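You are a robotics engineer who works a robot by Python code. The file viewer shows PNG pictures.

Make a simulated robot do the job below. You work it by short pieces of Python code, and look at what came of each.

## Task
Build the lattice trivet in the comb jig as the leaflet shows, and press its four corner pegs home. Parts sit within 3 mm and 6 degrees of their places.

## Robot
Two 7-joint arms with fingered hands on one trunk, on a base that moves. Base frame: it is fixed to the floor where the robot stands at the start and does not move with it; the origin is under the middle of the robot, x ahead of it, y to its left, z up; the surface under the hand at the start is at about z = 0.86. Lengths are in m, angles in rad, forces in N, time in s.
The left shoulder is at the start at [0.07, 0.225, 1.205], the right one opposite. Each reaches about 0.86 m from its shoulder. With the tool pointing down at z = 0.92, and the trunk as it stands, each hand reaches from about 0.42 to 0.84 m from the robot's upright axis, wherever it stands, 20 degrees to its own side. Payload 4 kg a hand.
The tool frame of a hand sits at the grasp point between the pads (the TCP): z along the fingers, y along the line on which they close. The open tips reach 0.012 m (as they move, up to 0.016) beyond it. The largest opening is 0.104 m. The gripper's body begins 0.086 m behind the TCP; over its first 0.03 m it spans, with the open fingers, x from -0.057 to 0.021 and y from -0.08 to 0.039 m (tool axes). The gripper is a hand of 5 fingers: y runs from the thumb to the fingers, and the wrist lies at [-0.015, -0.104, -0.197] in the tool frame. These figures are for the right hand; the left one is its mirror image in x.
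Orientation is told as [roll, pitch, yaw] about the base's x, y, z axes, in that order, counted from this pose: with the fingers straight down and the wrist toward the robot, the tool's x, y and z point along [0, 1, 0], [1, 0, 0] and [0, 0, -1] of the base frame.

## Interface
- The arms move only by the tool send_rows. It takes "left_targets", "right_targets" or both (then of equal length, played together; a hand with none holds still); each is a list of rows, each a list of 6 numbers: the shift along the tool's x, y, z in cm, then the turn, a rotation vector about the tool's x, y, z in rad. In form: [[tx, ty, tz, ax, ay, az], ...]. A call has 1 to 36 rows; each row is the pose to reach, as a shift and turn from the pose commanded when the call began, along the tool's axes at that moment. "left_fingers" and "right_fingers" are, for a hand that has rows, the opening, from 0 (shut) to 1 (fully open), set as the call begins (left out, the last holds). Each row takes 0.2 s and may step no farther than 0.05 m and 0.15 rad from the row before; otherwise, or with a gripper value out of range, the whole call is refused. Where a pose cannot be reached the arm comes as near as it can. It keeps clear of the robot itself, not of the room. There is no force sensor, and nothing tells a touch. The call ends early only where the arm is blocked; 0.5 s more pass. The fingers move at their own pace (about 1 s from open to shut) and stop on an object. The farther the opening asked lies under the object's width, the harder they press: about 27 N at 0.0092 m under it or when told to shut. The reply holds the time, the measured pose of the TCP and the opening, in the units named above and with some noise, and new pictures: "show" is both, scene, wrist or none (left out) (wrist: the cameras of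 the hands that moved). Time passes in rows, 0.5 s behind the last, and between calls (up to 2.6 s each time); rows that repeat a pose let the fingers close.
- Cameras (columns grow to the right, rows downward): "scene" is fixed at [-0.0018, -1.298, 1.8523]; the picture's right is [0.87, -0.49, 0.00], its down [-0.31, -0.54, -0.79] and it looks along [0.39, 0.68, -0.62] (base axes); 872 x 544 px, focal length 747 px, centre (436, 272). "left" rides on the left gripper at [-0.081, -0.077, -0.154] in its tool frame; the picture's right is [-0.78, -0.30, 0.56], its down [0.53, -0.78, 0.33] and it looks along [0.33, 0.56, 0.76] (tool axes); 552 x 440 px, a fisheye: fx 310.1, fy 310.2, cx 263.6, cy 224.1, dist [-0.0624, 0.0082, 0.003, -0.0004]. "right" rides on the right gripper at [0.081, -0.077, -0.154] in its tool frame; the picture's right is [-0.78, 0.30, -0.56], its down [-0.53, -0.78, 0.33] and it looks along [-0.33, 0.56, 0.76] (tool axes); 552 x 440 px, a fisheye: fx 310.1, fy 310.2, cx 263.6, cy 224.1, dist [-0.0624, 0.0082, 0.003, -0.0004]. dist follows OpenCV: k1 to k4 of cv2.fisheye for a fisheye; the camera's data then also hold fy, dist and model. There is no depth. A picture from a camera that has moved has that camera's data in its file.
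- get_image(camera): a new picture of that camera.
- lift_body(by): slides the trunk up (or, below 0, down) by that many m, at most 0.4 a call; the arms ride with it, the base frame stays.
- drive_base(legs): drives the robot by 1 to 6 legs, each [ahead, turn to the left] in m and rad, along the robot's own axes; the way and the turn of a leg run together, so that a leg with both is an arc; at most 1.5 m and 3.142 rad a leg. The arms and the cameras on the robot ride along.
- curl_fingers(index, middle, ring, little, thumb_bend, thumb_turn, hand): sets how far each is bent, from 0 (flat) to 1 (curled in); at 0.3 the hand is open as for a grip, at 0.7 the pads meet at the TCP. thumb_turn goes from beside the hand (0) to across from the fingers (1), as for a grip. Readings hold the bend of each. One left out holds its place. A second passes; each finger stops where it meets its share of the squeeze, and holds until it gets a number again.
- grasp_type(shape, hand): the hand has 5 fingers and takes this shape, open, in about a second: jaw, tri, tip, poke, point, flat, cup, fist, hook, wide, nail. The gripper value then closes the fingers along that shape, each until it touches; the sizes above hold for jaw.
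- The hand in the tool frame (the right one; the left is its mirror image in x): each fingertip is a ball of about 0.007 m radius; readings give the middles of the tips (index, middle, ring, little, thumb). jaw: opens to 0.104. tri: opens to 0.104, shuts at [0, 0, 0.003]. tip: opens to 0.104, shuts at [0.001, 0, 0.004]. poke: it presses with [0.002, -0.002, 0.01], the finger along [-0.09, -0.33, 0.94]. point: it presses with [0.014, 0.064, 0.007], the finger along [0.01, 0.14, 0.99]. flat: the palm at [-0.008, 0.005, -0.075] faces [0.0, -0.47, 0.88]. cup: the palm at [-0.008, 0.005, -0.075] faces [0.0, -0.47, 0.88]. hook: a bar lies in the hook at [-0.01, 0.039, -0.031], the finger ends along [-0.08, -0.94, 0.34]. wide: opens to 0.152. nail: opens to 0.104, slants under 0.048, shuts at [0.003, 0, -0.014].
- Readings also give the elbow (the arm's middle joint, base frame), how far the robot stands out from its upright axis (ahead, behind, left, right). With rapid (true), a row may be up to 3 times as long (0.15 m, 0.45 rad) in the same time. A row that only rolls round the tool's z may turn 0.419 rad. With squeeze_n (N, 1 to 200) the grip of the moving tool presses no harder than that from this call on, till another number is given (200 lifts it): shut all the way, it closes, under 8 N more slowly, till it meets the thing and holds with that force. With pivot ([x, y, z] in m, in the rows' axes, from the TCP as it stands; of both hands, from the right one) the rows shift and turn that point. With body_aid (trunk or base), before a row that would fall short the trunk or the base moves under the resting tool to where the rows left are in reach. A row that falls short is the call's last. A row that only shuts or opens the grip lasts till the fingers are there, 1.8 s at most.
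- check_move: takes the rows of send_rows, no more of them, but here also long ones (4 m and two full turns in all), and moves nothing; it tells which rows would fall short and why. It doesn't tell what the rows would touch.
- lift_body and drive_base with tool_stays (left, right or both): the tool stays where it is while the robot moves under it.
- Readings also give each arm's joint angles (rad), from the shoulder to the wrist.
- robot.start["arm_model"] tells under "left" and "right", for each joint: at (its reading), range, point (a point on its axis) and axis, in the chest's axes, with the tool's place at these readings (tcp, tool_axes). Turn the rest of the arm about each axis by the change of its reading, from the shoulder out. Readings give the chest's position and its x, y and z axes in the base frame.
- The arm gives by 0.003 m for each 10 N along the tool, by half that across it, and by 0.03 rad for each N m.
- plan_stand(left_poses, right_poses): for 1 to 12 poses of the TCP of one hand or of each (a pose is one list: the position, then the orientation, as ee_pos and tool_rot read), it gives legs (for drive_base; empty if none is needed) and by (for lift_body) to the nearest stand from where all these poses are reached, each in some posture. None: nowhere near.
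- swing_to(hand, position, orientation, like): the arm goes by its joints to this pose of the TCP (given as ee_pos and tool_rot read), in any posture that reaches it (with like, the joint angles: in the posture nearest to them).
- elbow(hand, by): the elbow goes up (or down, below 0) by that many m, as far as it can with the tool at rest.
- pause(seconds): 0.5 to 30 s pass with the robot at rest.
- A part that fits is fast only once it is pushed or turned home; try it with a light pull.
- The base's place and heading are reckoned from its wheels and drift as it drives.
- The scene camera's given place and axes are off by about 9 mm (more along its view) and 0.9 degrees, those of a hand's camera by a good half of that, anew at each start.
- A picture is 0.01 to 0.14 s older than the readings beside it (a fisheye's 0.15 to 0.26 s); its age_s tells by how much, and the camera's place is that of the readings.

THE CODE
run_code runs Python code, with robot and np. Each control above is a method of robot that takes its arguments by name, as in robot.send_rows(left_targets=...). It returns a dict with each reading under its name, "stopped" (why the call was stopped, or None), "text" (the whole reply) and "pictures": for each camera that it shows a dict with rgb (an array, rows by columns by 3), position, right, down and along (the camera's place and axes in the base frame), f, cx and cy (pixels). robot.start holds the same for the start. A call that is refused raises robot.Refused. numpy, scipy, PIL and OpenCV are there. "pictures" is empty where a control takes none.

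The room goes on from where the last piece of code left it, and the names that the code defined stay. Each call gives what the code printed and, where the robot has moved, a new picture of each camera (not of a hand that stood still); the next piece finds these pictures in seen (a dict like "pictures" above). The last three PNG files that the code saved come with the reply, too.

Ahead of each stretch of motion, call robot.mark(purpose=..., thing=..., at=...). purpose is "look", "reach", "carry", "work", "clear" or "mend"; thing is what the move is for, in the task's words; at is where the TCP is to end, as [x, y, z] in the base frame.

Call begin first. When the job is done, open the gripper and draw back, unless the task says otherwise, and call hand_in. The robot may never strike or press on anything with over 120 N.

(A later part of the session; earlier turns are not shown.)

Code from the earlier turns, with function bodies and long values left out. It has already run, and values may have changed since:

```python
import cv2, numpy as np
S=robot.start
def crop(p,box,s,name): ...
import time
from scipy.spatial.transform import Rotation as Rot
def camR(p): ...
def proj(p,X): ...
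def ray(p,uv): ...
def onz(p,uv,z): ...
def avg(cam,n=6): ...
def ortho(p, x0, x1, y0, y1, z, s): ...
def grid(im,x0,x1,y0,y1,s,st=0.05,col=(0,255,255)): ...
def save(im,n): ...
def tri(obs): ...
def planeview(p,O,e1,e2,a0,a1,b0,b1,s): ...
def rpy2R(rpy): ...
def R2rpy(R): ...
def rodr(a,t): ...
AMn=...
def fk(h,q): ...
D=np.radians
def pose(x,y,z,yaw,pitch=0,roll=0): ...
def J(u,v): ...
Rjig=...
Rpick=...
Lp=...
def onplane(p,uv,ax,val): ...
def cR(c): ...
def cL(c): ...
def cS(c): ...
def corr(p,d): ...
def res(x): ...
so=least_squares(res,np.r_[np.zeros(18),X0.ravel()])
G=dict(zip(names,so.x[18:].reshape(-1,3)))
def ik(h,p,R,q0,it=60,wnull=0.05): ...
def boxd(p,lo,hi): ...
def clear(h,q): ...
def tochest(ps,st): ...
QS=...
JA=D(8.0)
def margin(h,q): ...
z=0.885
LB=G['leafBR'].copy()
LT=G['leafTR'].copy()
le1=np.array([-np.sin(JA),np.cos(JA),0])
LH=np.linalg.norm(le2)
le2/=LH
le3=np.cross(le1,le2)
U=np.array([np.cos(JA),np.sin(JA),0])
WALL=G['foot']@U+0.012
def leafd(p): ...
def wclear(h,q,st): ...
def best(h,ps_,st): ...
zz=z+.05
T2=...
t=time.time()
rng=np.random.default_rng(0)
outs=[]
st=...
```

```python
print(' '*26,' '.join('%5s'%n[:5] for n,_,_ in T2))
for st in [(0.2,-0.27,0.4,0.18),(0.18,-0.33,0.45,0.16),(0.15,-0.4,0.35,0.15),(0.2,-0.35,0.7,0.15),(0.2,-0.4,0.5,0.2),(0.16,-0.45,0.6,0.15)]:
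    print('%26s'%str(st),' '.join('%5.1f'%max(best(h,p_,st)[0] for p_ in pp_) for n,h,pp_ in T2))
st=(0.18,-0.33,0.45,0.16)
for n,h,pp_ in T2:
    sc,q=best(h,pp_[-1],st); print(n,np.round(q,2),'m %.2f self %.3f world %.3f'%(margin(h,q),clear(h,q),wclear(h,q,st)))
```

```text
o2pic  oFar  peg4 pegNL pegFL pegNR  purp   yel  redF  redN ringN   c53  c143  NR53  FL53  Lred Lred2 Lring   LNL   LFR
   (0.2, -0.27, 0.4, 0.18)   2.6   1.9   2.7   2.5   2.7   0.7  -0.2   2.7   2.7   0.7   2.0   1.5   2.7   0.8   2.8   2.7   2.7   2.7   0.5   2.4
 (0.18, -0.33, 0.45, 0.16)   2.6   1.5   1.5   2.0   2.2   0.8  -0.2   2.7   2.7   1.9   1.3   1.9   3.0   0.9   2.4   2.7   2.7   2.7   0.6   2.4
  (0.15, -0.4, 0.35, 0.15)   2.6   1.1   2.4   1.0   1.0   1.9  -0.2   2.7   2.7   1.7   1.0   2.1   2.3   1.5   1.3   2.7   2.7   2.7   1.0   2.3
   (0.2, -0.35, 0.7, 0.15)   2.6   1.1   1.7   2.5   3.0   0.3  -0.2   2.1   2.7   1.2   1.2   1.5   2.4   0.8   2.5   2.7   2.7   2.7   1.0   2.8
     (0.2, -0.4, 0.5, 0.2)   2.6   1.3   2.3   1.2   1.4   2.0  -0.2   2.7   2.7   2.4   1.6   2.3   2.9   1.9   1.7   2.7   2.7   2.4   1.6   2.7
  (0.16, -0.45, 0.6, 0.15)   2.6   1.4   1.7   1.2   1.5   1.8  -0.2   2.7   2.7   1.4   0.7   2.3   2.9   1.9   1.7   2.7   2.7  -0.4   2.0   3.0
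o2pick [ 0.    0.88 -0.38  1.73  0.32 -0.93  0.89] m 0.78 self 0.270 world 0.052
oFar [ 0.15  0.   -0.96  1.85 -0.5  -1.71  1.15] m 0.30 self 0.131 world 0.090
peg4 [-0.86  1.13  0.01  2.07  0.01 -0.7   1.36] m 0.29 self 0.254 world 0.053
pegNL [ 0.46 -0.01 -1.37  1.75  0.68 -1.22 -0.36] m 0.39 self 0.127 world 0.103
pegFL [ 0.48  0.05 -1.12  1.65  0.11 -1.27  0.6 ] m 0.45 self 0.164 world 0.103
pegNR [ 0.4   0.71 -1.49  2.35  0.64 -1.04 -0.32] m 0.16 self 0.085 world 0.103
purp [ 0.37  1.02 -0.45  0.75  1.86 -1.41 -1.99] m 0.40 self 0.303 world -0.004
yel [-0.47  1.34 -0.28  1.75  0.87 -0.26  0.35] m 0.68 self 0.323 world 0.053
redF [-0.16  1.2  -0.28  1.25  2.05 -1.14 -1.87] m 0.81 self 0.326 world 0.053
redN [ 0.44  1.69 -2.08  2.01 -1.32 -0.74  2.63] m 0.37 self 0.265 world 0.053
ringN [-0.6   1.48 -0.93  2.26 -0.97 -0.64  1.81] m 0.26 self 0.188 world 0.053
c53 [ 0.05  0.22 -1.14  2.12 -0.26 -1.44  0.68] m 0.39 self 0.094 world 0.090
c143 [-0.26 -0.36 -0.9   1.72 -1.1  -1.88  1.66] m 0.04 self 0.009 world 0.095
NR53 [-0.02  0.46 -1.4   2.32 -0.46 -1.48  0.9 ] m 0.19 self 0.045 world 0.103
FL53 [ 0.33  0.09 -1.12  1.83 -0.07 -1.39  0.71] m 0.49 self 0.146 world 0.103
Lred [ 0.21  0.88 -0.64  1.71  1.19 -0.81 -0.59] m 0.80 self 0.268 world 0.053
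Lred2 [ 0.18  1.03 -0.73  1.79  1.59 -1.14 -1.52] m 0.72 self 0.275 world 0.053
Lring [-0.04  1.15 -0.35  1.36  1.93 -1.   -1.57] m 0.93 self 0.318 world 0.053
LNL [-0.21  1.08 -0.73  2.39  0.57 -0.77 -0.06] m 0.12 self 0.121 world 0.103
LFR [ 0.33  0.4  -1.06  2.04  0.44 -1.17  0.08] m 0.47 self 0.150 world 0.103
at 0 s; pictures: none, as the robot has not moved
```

```python
T1=[('dkR','right',pose(.36,-.555,z,5)),('dkRp','right',pose(*J(0,-.112),zz,98)),('luR','right',pose(.45,-.345,z,98)),('ldR','right',pose(.52,-.378,z,98)),('ldRp','right',pose(*J(-.0375,0),zz,8)),('o1','right',pose(.554,-.565,z,8)),('oN','right',pose(*J(-.112,0),zz,8)),('oN0','right',pose(*J(-.112,0),z,8)),
('L1','left',pose(.53,.19,z,-82)),('L2','left',pose(.53,.23,z,-82)),('dkLp','left',pose(*J(0,.112),zz,-82)),('ldLp','left',pose(*J(.0375,0),zz,8))]
print('     ',' '.join('%5s'%n for n,_,_ in T1))
for lf in (0.08,0.12,0.15,0.18,0.22): print(lf,' '.join('%5.1f'%best(h,p_,(0,0,0,lf))[0] for n,h,p_ in T1))
CMD={h:(np.array(S[h+'_ee_pos']),rpy2R([0,0,0])) for h in ('left','right')}
CMD['left']=(np.array([0.543,-0.058,1.1915]),rpy2R([0,0,0])); CMD['right']=(np.array([0.347,-0.502,1.179]),rpy2R([0,0,0]))
LAST=S; LOG=[]
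def Y(yaw,pitch=0,roll=0): return rpy2R([D(roll),D(pitch),D(yaw)])
def rv(R): return Rot.from_matrix(R).as_rotvec()
def plan(start,wps,vp=0.04,vr=0.13,blend=0.35,ease=1.5,n=None):
    P=[start[0]]+[np.array(w[0],float) for w in wps]; Rs=[start[1]]+[w[1] for w in wps]
    # rotation as accumulated world rotvec increments, blended like the position
    seg=[max(np.linalg.norm(P[i+1]-P[i])/vp,np.linalg.norm(rv(Rs[i+1]@Rs[i].T))/vr,1e-6) for i in range(len(wps))]
    T=np.r_[0,np.cumsum(seg)]
    def at(t):
        i=min(np.searchsorted(T,t,'right')-1,len(seg)-1); a=(t-T[i])/seg[i]
        return P[i]+a*(P[i+1]-P[i]),Rot.from_rotvec(a*rv(Rs[i+1]@Rs[i].T)).as_matrix()@Rs[i]
    def bl(t):
        for i in range(1,len(seg)):
            b=blend*min(seg[i-1],seg[i])
            if abs(t-T[i])<b:
                s=(t-T[i]+b)/(2*b); p0,r0=at(T[i]-b); p2,r2=at(T[i]+b)
                p=(1-s)**2*p0+2*s*(1-s)*P[i]+s*s*p2
                w=(1-s)**2*rv(r0@Rs[i].T)+s*s*rv(r2@Rs[i].T)
                return p,Rot.from_rotvec(w).as_matrix()@Rs[i]
        return at(t)
    N=n or max(2,int(np.ceil(T[-1]+ease)))
    e=min(ease,N/2); tt=np.arange(1,N+1.)
    v=1/(N-e); s=np.where(tt<e,v*tt**2/(2*e),np.where(tt>N-e,1-v*(N-tt)**2/(2*e),v*(tt-e/2)))
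    return [bl(min(a,1)*T[-1]) for a in s]
def torows(start,path): return [[float(a) for a in np.r_[start[1].T@(p-start[0])*100,rv(start[1].T@R)]] for p,R in path]
def brief(r,hs=('left','right')):
    for h in hs:
        p=np.array(r[h+'_ee_pos']); R=rpy2R(r[h+'_tool_rot'])
        print(h,'t=%.1f'%r['time'],'pos',p,'rpy',np.round(np.degrees(r[h+'_tool_rot']),1),'err mm',np.round((p-CMD[h][0])*1e3,1),'deg',np.round(np.degrees(rv(R@CMD[h][1].T)),2),'w',r[h+'_gripper_width'],'q',np.round(r[h+'_joint angles'],2),'chest z',r['chest position'][2])
    if r['stopped']: print('STOPPED',r['stopped'])
def go(left=None,right=None,lf=None,rf=None,check=True,dry=False,quiet=False,**kw):
    global LAST
    pk={k:kw.pop(k) for k in list(kw) if k in('vp','vr','blend','ease','n')}
    W={h:w for h,w in(('left',left),('right',right)) if w is not None}
    ph={h:plan(CMD[h],w,**pk) for h,w in W.items()}; N=max(len(a) for a in ph.values()); pk['n']=N
    ph={h:plan(CMD[h],w,**pk) for h,w in W.items()}
    args={h+'_targets':torows(CMD[h],ph[h]) for h in W}
    if check or dry:
        c=robot.check_move(**args)
        if dry or not c['text'].startswith('every row is in reach'):
            print(N,'rows;',c['text'])
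            if not dry: raise RuntimeError('not in reach')
            return
    if lf is not None: args['left_fingers']=float(lf)
    if rf is not None: args['right_fingers']=float(rf)
    r=robot.send_rows(**args,**kw); LAST=r
    for h in W: CMD[h]=ph[h][-1]
    LOG.append((dict(CMD),{k:v for k,v in r.items() if k!='pictures'}))
    if not quiet or r['stopped']: brief(r,W)
    if r['stopped']: print(r['text']); raise RuntimeError('stopped')
    return r
```

```text
dkR  dkRp   luR   ldR  ldRp    o1    oN   oN0    L1    L2  dkLp  ldLp
0.08   2.7   3.0   2.7   2.3   0.4   2.7  -9.0   0.1   2.7   2.7   3.0   1.4
0.12   2.7   3.0   2.7   2.5   0.9   2.7  -6.1   0.7   2.7   2.7   3.0   1.0
0.15   2.7   3.0   2.7   2.1   1.2   2.6   0.4   1.2   2.7   2.7   3.0   1.0
0.18   2.7   3.0   2.7   1.4   1.6   1.9   0.9   1.7   2.7   2.7   3.0   1.0
0.22   2.7   3.0   2.7  -1.1   2.2   0.5   1.5   2.4   2.7   2.7   3.0   0.9
at 0 s; pictures: none, as the robot has not moved
```

```python
robot.mark(purpose='reach',thing='dark bars',at=[0.36,-0.555,0.96])
r=robot.lift_body(by=0.18,tool_stays='both'); brief(r)
r=robot.grasp_type(shape='tri',hand='right'); 
r=robot.grasp_type(shape='tri',hand='left'); print(r['text']); LAST=r
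go(left=[([0.47,0.19,1.03],Y(-82))],right=[([0.36,-0.555,0.97],Y(5))],dry=True)
```

```text
left t=3.4 pos [ 0.5419 -0.0582  1.191 ] rpy [0.  0.1 0.1] err mm [-1.1 -0.2 -0.5] deg [-0.    0.06  0.06] w 0.1037 q [ 1.23  0.11 -1.17  1.69  0.59 -1.8   1.24] chest z 1.3834
right t=3.4 pos [ 0.3467 -0.5025  1.1795] rpy [0.  0.  0.1] err mm [-0.3 -0.5  0.5] deg [0.   0.   0.06] w 0.1037 q [-0.25  0.76  0.95  2.15  1.12 -1.74 -0.11] chest z 1.3834
time: 5.2
left_ee_pos: [0.5419, -0.0582, 1.1914]
left_tool_rot: [0.0, 0.001, 0.001]
left_gripper_width: 0.102
left_shape: tri
left_bend: [0.31, 0.3, 0.93, 0.92, 0.3, 0.97]
left_fingertips: [[-0.0089, 0.0576, 0.0028], [0.0087, 0.0587, 0.0041], [0.026, -0.0069, -0.052], [0.0376, -0.0084, -0.0564], [-0.0001, -0.058, 0.0021]]
left_joint angles: [1.227, 0.108, -1.168, 1.686, 0.588, -1.801, 1.239]
left_elbow: [0.3845, 0.242, 1.2792]
right_ee_pos: [0.3466, -0.5019, 1.1779]
right_tool_rot: [0.0, 0.0, 0.001]
right_gripper_width: 0.1021
right_shape: tri
right_bend: [0.31, 0.3, 0.95, 0.96, 0.3, 0.97]
right_fingertips: [[0.0092, 0.0579, 0.0025], [-0.0087, 0.0596, 0.0035], [-0.0243, -0.0075, -0.0543], [-0.0363, -0.0082, -0.0617], [-0.0008, -0.0601, 0.0027]]
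right_joint angles: [-0.248, 0.764, 0.948, 2.152, 1.115, -1.735, -0.112]
right_elbow: [0.0235, -0.4631, 1.1605]
trunk travel left (down, up): [-0.88, 0.06]
robot x, y, heading: [-0.0, -0.0016, -0.003]
stands out: [0.619, 0.27, 0.308, 0.565]
chest position: [0.0, -0.0006, 1.3835]
chest axes: [[1.0, 0.0, -0.0001], [0.0, 1.0, 0.0002], [0.0001, -0.0002, 1.0]]
13 rows; every row is in reach
left fingertips at the last pose, as now bent (base frame): [[0.469, 0.131, 1.027], [0.487, 0.133, 1.026], [0.495, 0.2, 1.082], [0.506, 0.204, 1.086], [0.462, 0.248, 1.028]]
right fingertips at the last pose, as now bent (base frame): [[0.417, -0.541, 0.967], [0.42, -0.559, 0.966], [0.354, -0.581, 1.025], [0.355, -0.592, 1.032], [0.3, -0.561, 0.968]]
at 5 s; pictures: scene
```

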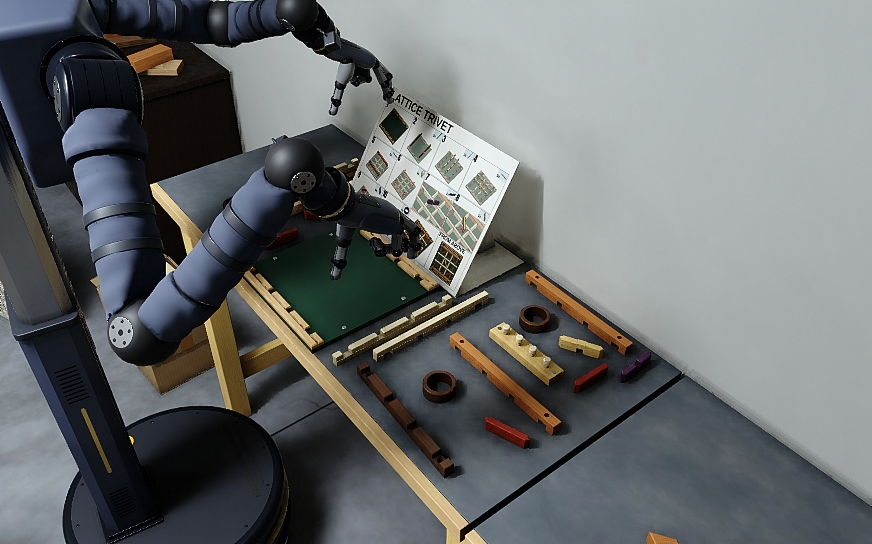

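```python
VIEWS=[]
def look(h,n=4,tag=''):
    q=avg(h,n); q['h']=h; q['cmd']=CMD[h] if h in CMD else None; q['rd']={k:v for k,v in LAST.items() if k not in('pictures','text')}; q['tag']=tag
    VIEWS.append(q); return q
robot.mark(purpose='reach',thing='dark bars',at=[0.36,-0.555,0.97])
r=go(left=[([0.51,0.18,1.01],Y(-82))],right=[([0.36,-0.555,0.97],Y(5))],lf=0.42,rf=0.42)
print(r['left_fingertips'],r['right_fingertips'])
vL=look('left',tag='L hover dark');vR=look('right',tag='R hover dark');vS=avg('scene',4)
def mount(v):
    h=v['h']; p=np.array(v['rd'][h+'_ee_pos']); R=rpy2R(v['rd'][h+'_tool_rot'])
    print(h,'cam in measured',np.round(R.T@(v['position']-p),4),np.round(R.T@v['along'],4),'in cmd',np.round(v['cmd'][1].T@(v['position']-v['cmd'][0]),4),np.round(v['cmd'][1].T@v['along'],4))
mount(vL);mount(vR)
crop(vL,(0,0,552,440),2.8,'a.png');crop(vR,(0,0,552,440),2.8,'b.png')
```

```text
left t=8.3 pos [0.5095 0.1804 1.0097] rpy [ -0.3  -0.2 -82. ] err mm [-0.5  0.4 -0.3] deg [-0.22  0.32  0.01] w 0.0436 q [ 0.93  0.86 -1.2   1.58  1.68 -1.01 -0.94] chest z 1.3844
right t=8.3 pos [ 0.3613 -0.5547  0.9693] rpy [0.2 0.2 5.1] err mm [ 1.3  0.3 -0.7] deg [0.21 0.25 0.1 ] w 0.0431 q [-0.3   0.55  0.74  1.68  1.01 -1.26 -0.66] chest z 1.3844
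[[-0.0085, 0.0294, 0.0035], [0.0087, 0.0292, 0.0042], [0.0254, -0.0072, -0.0552], [0.0359, -0.0094, -0.0615], [-0.0003, -0.0301, 0.003]] [[0.0095, 0.0286, 0.0046], [-0.0082, 0.0291, 0.0046], [-0.0259, -0.0072, -0.0556], [-0.036, -0.0083, -0.0605], [-0.0001, -0.029, 0.0025]]
left cam in measured [-0.0812 -0.0764 -0.1535] [0.3355 0.5551 0.7612] in cmd [-0.0807 -0.0773 -0.1535] [0.3311 0.5573 0.7615]
right cam in measured [ 0.0804 -0.078  -0.1553] [-0.3334  0.5573  0.7604] in cmd [ 0.0798 -0.0762 -0.1552] [-0.3294  0.5548  0.764 ]
at 8 s; pictures: scene, right, left, a.png, b.png
```

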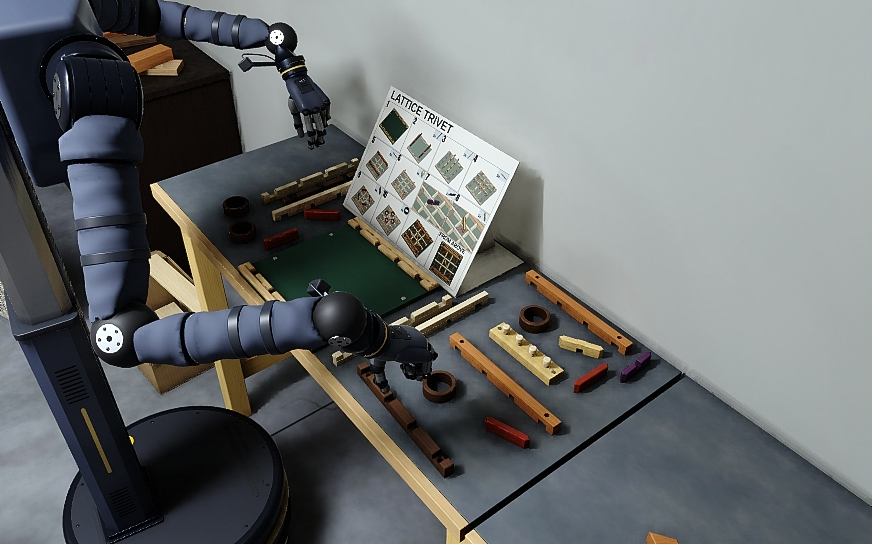

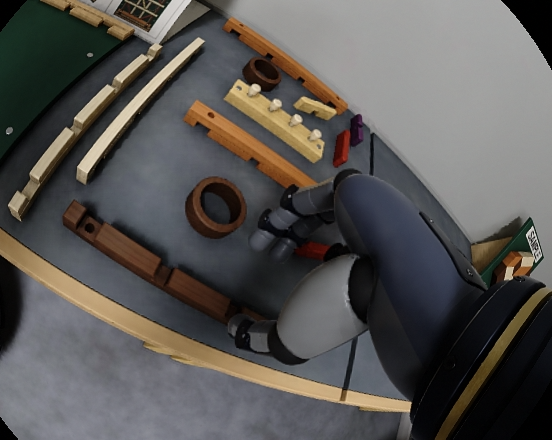

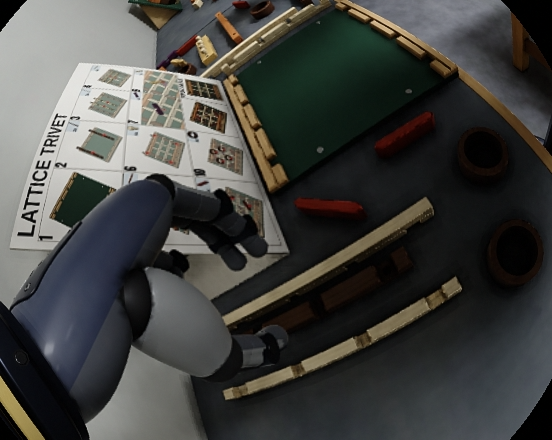

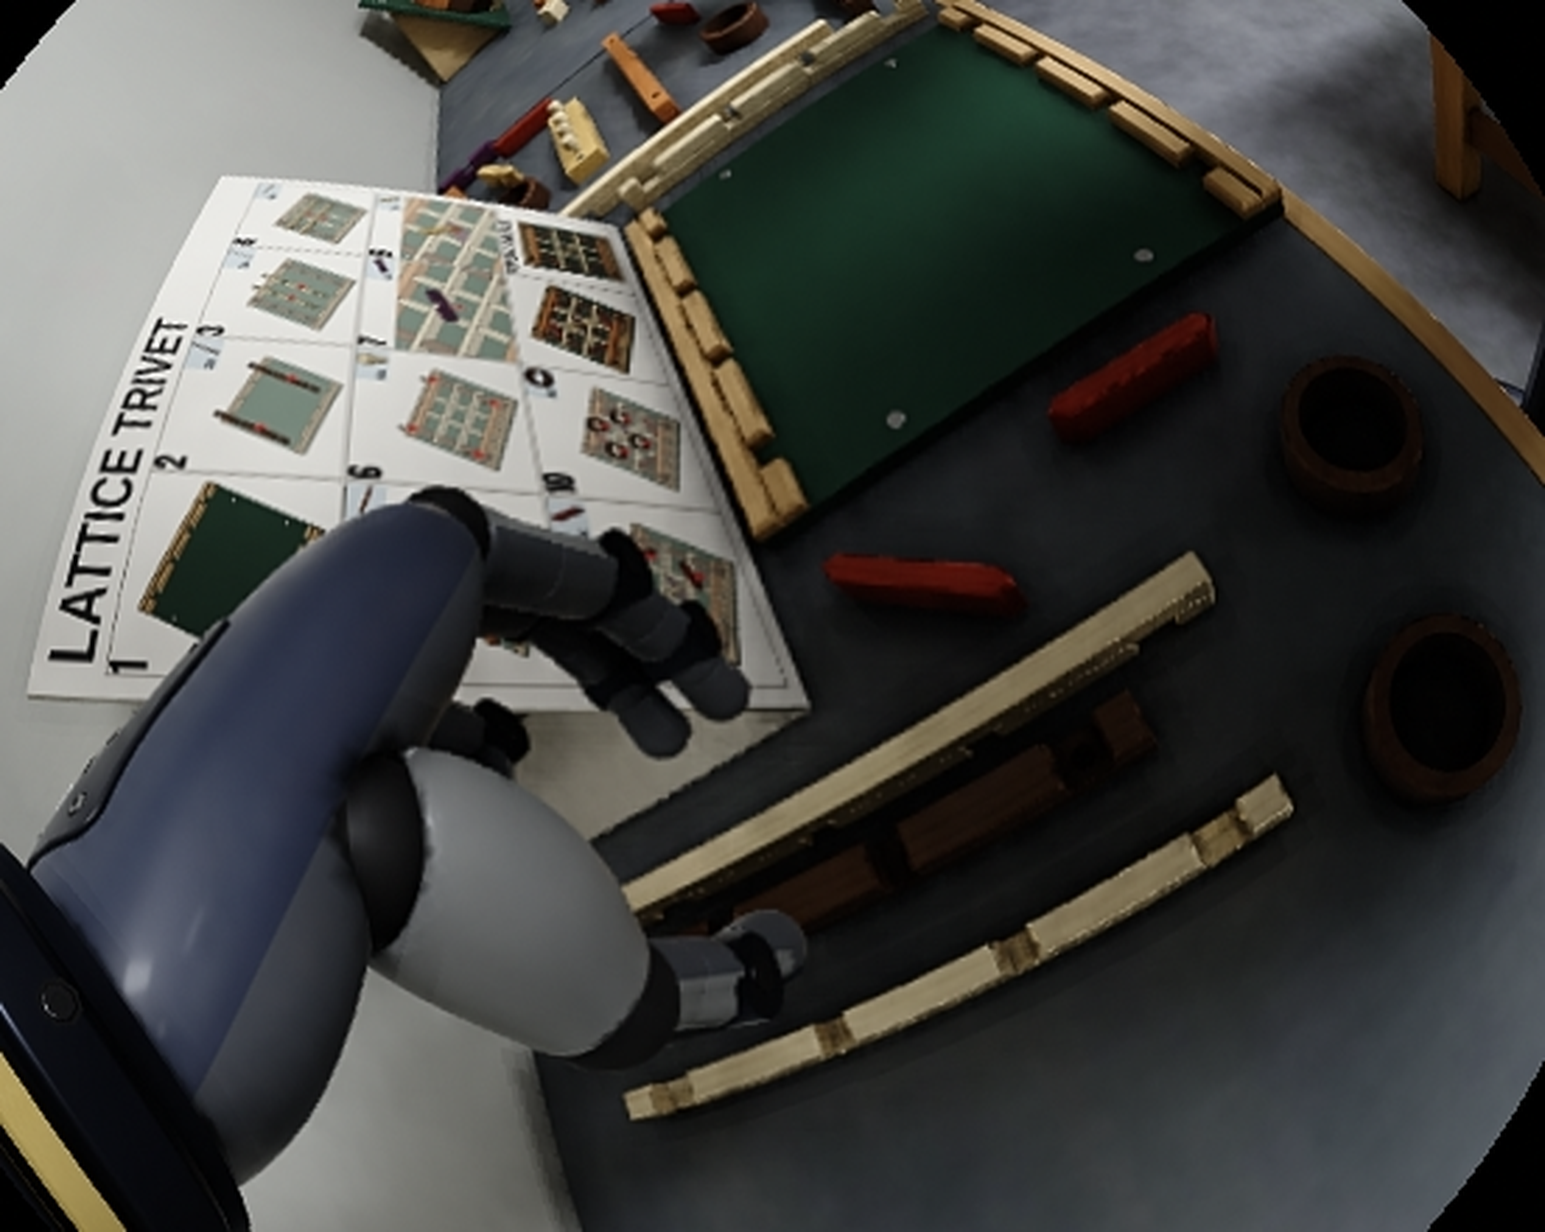

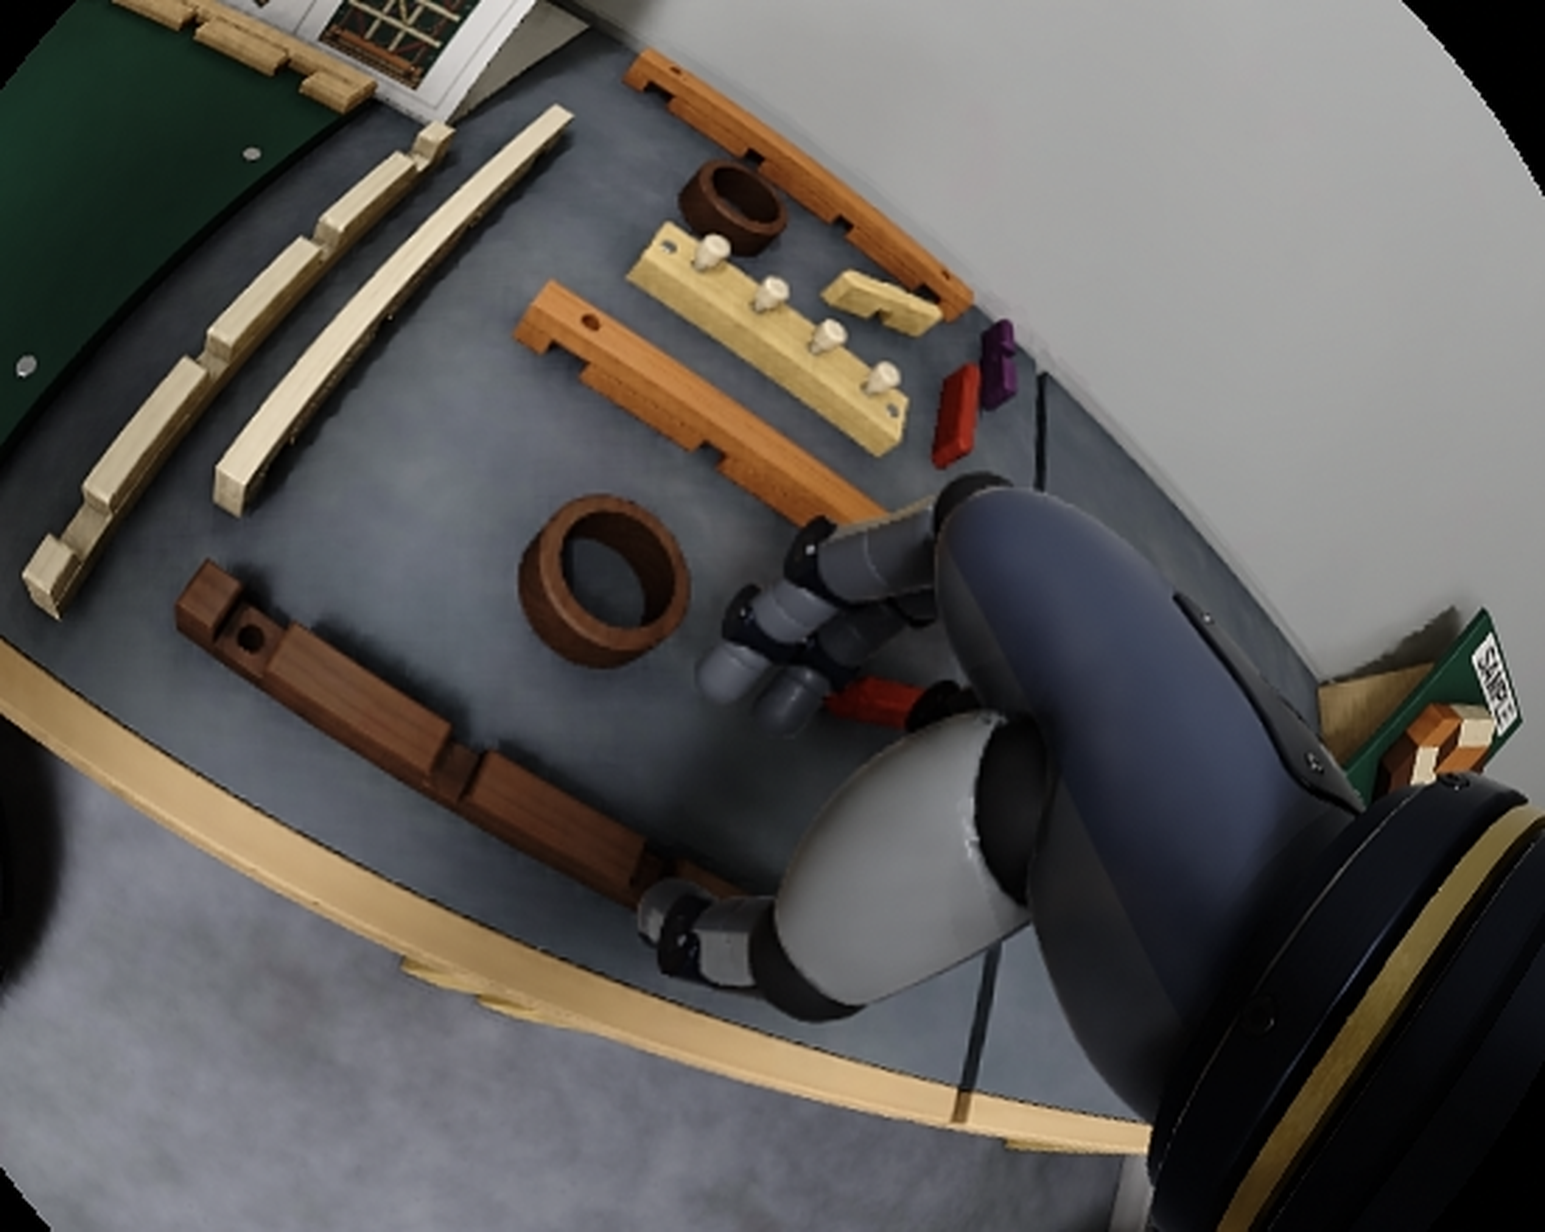

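```python
def gam(im,g=0.6): return (255*(im/255.)**g).astype(np.uint8)
def crops(items,name,H=None):
    ims=[]
    for p,box,s,g in items:
        im=gam(p['rgb'][box[1]:box[3],box[0]:box[2]],g); ims.append(cv2.resize(im,None,fx=s,fy=s,interpolation=cv2.INTER_CUBIC))
    H=max(i.shape[0] for i in ims); save(np.concatenate([np.pad(i,((0,H-i.shape[0]),(0,4),(0,0))) for i in ims],1),name)
crops([(vR,(0,110,200,310),7,0.6)],'a.png')
crops([(vL,(215,60,305,200),7,0.7),(vL,(370,10,470,90),8,0.7)],'b.png')
```

```text
at 8 s; pictures: a.png, b.png
```

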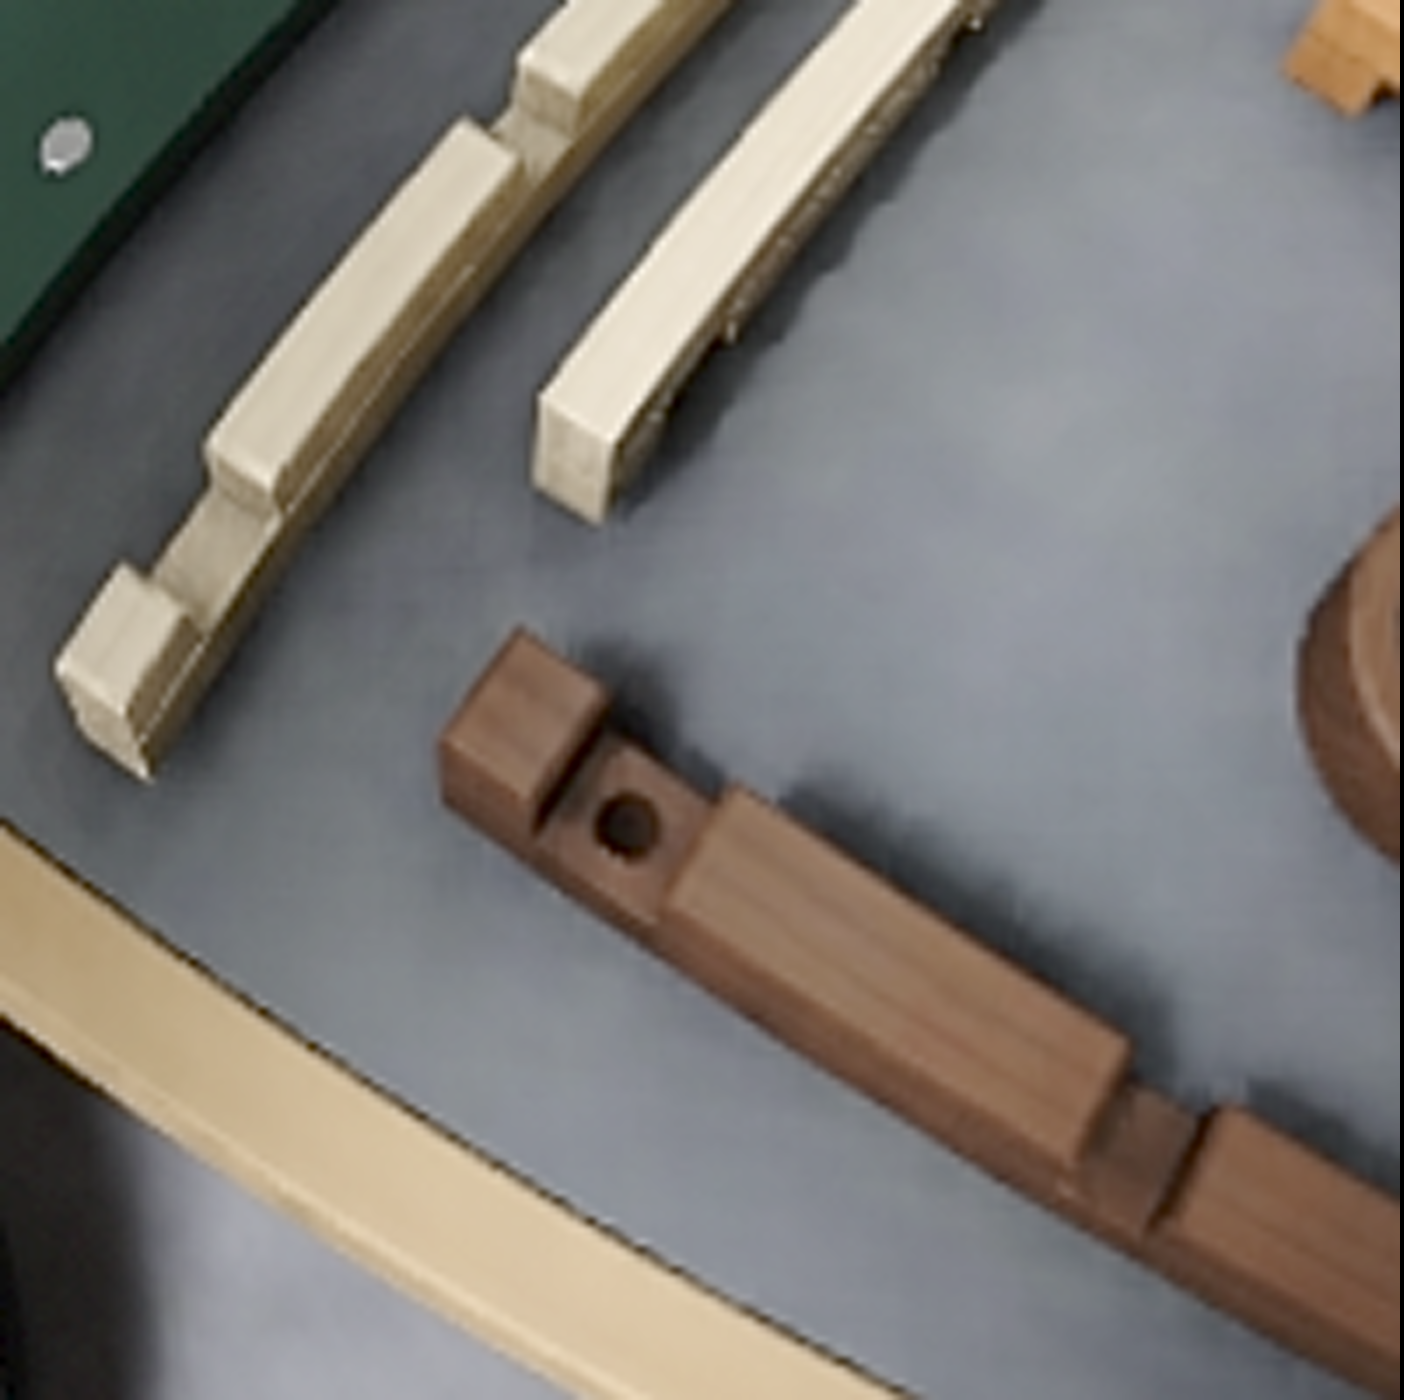

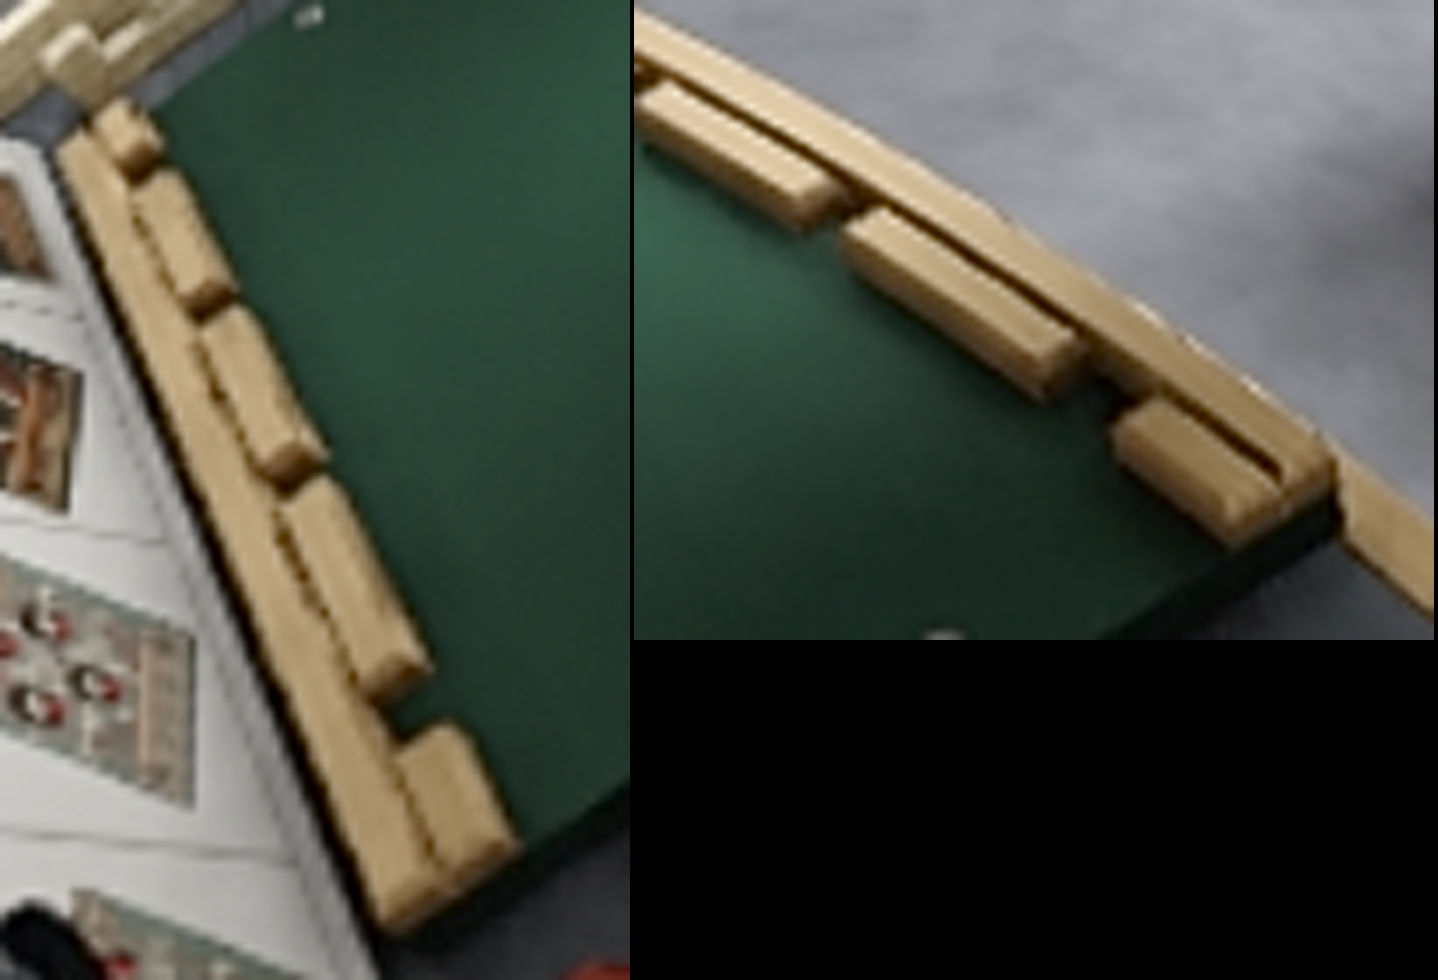

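```python
HE={'scene':so.x[:6].copy(),'left':so.x[6:12].copy(),'right':so.x[12:18].copy()}
def G_(p,g=0.6): q=dict(p); q['rgb']=gam(p['rgb'],g); return q
b=(0.22,0.75,-0.35,0.35)
save(grid(ortho(G_(corr(vL,HE['left'])),*b,0.881,2200),*b,2200),'a.png')
b=(0.28,0.86,-0.75,-0.22)
save(grid(ortho(G_(corr(vR,HE['right'])),*b,0.881,2200),*b,2200),'b.png')
```

```text
at 8 s; pictures: a.png, b.png
```

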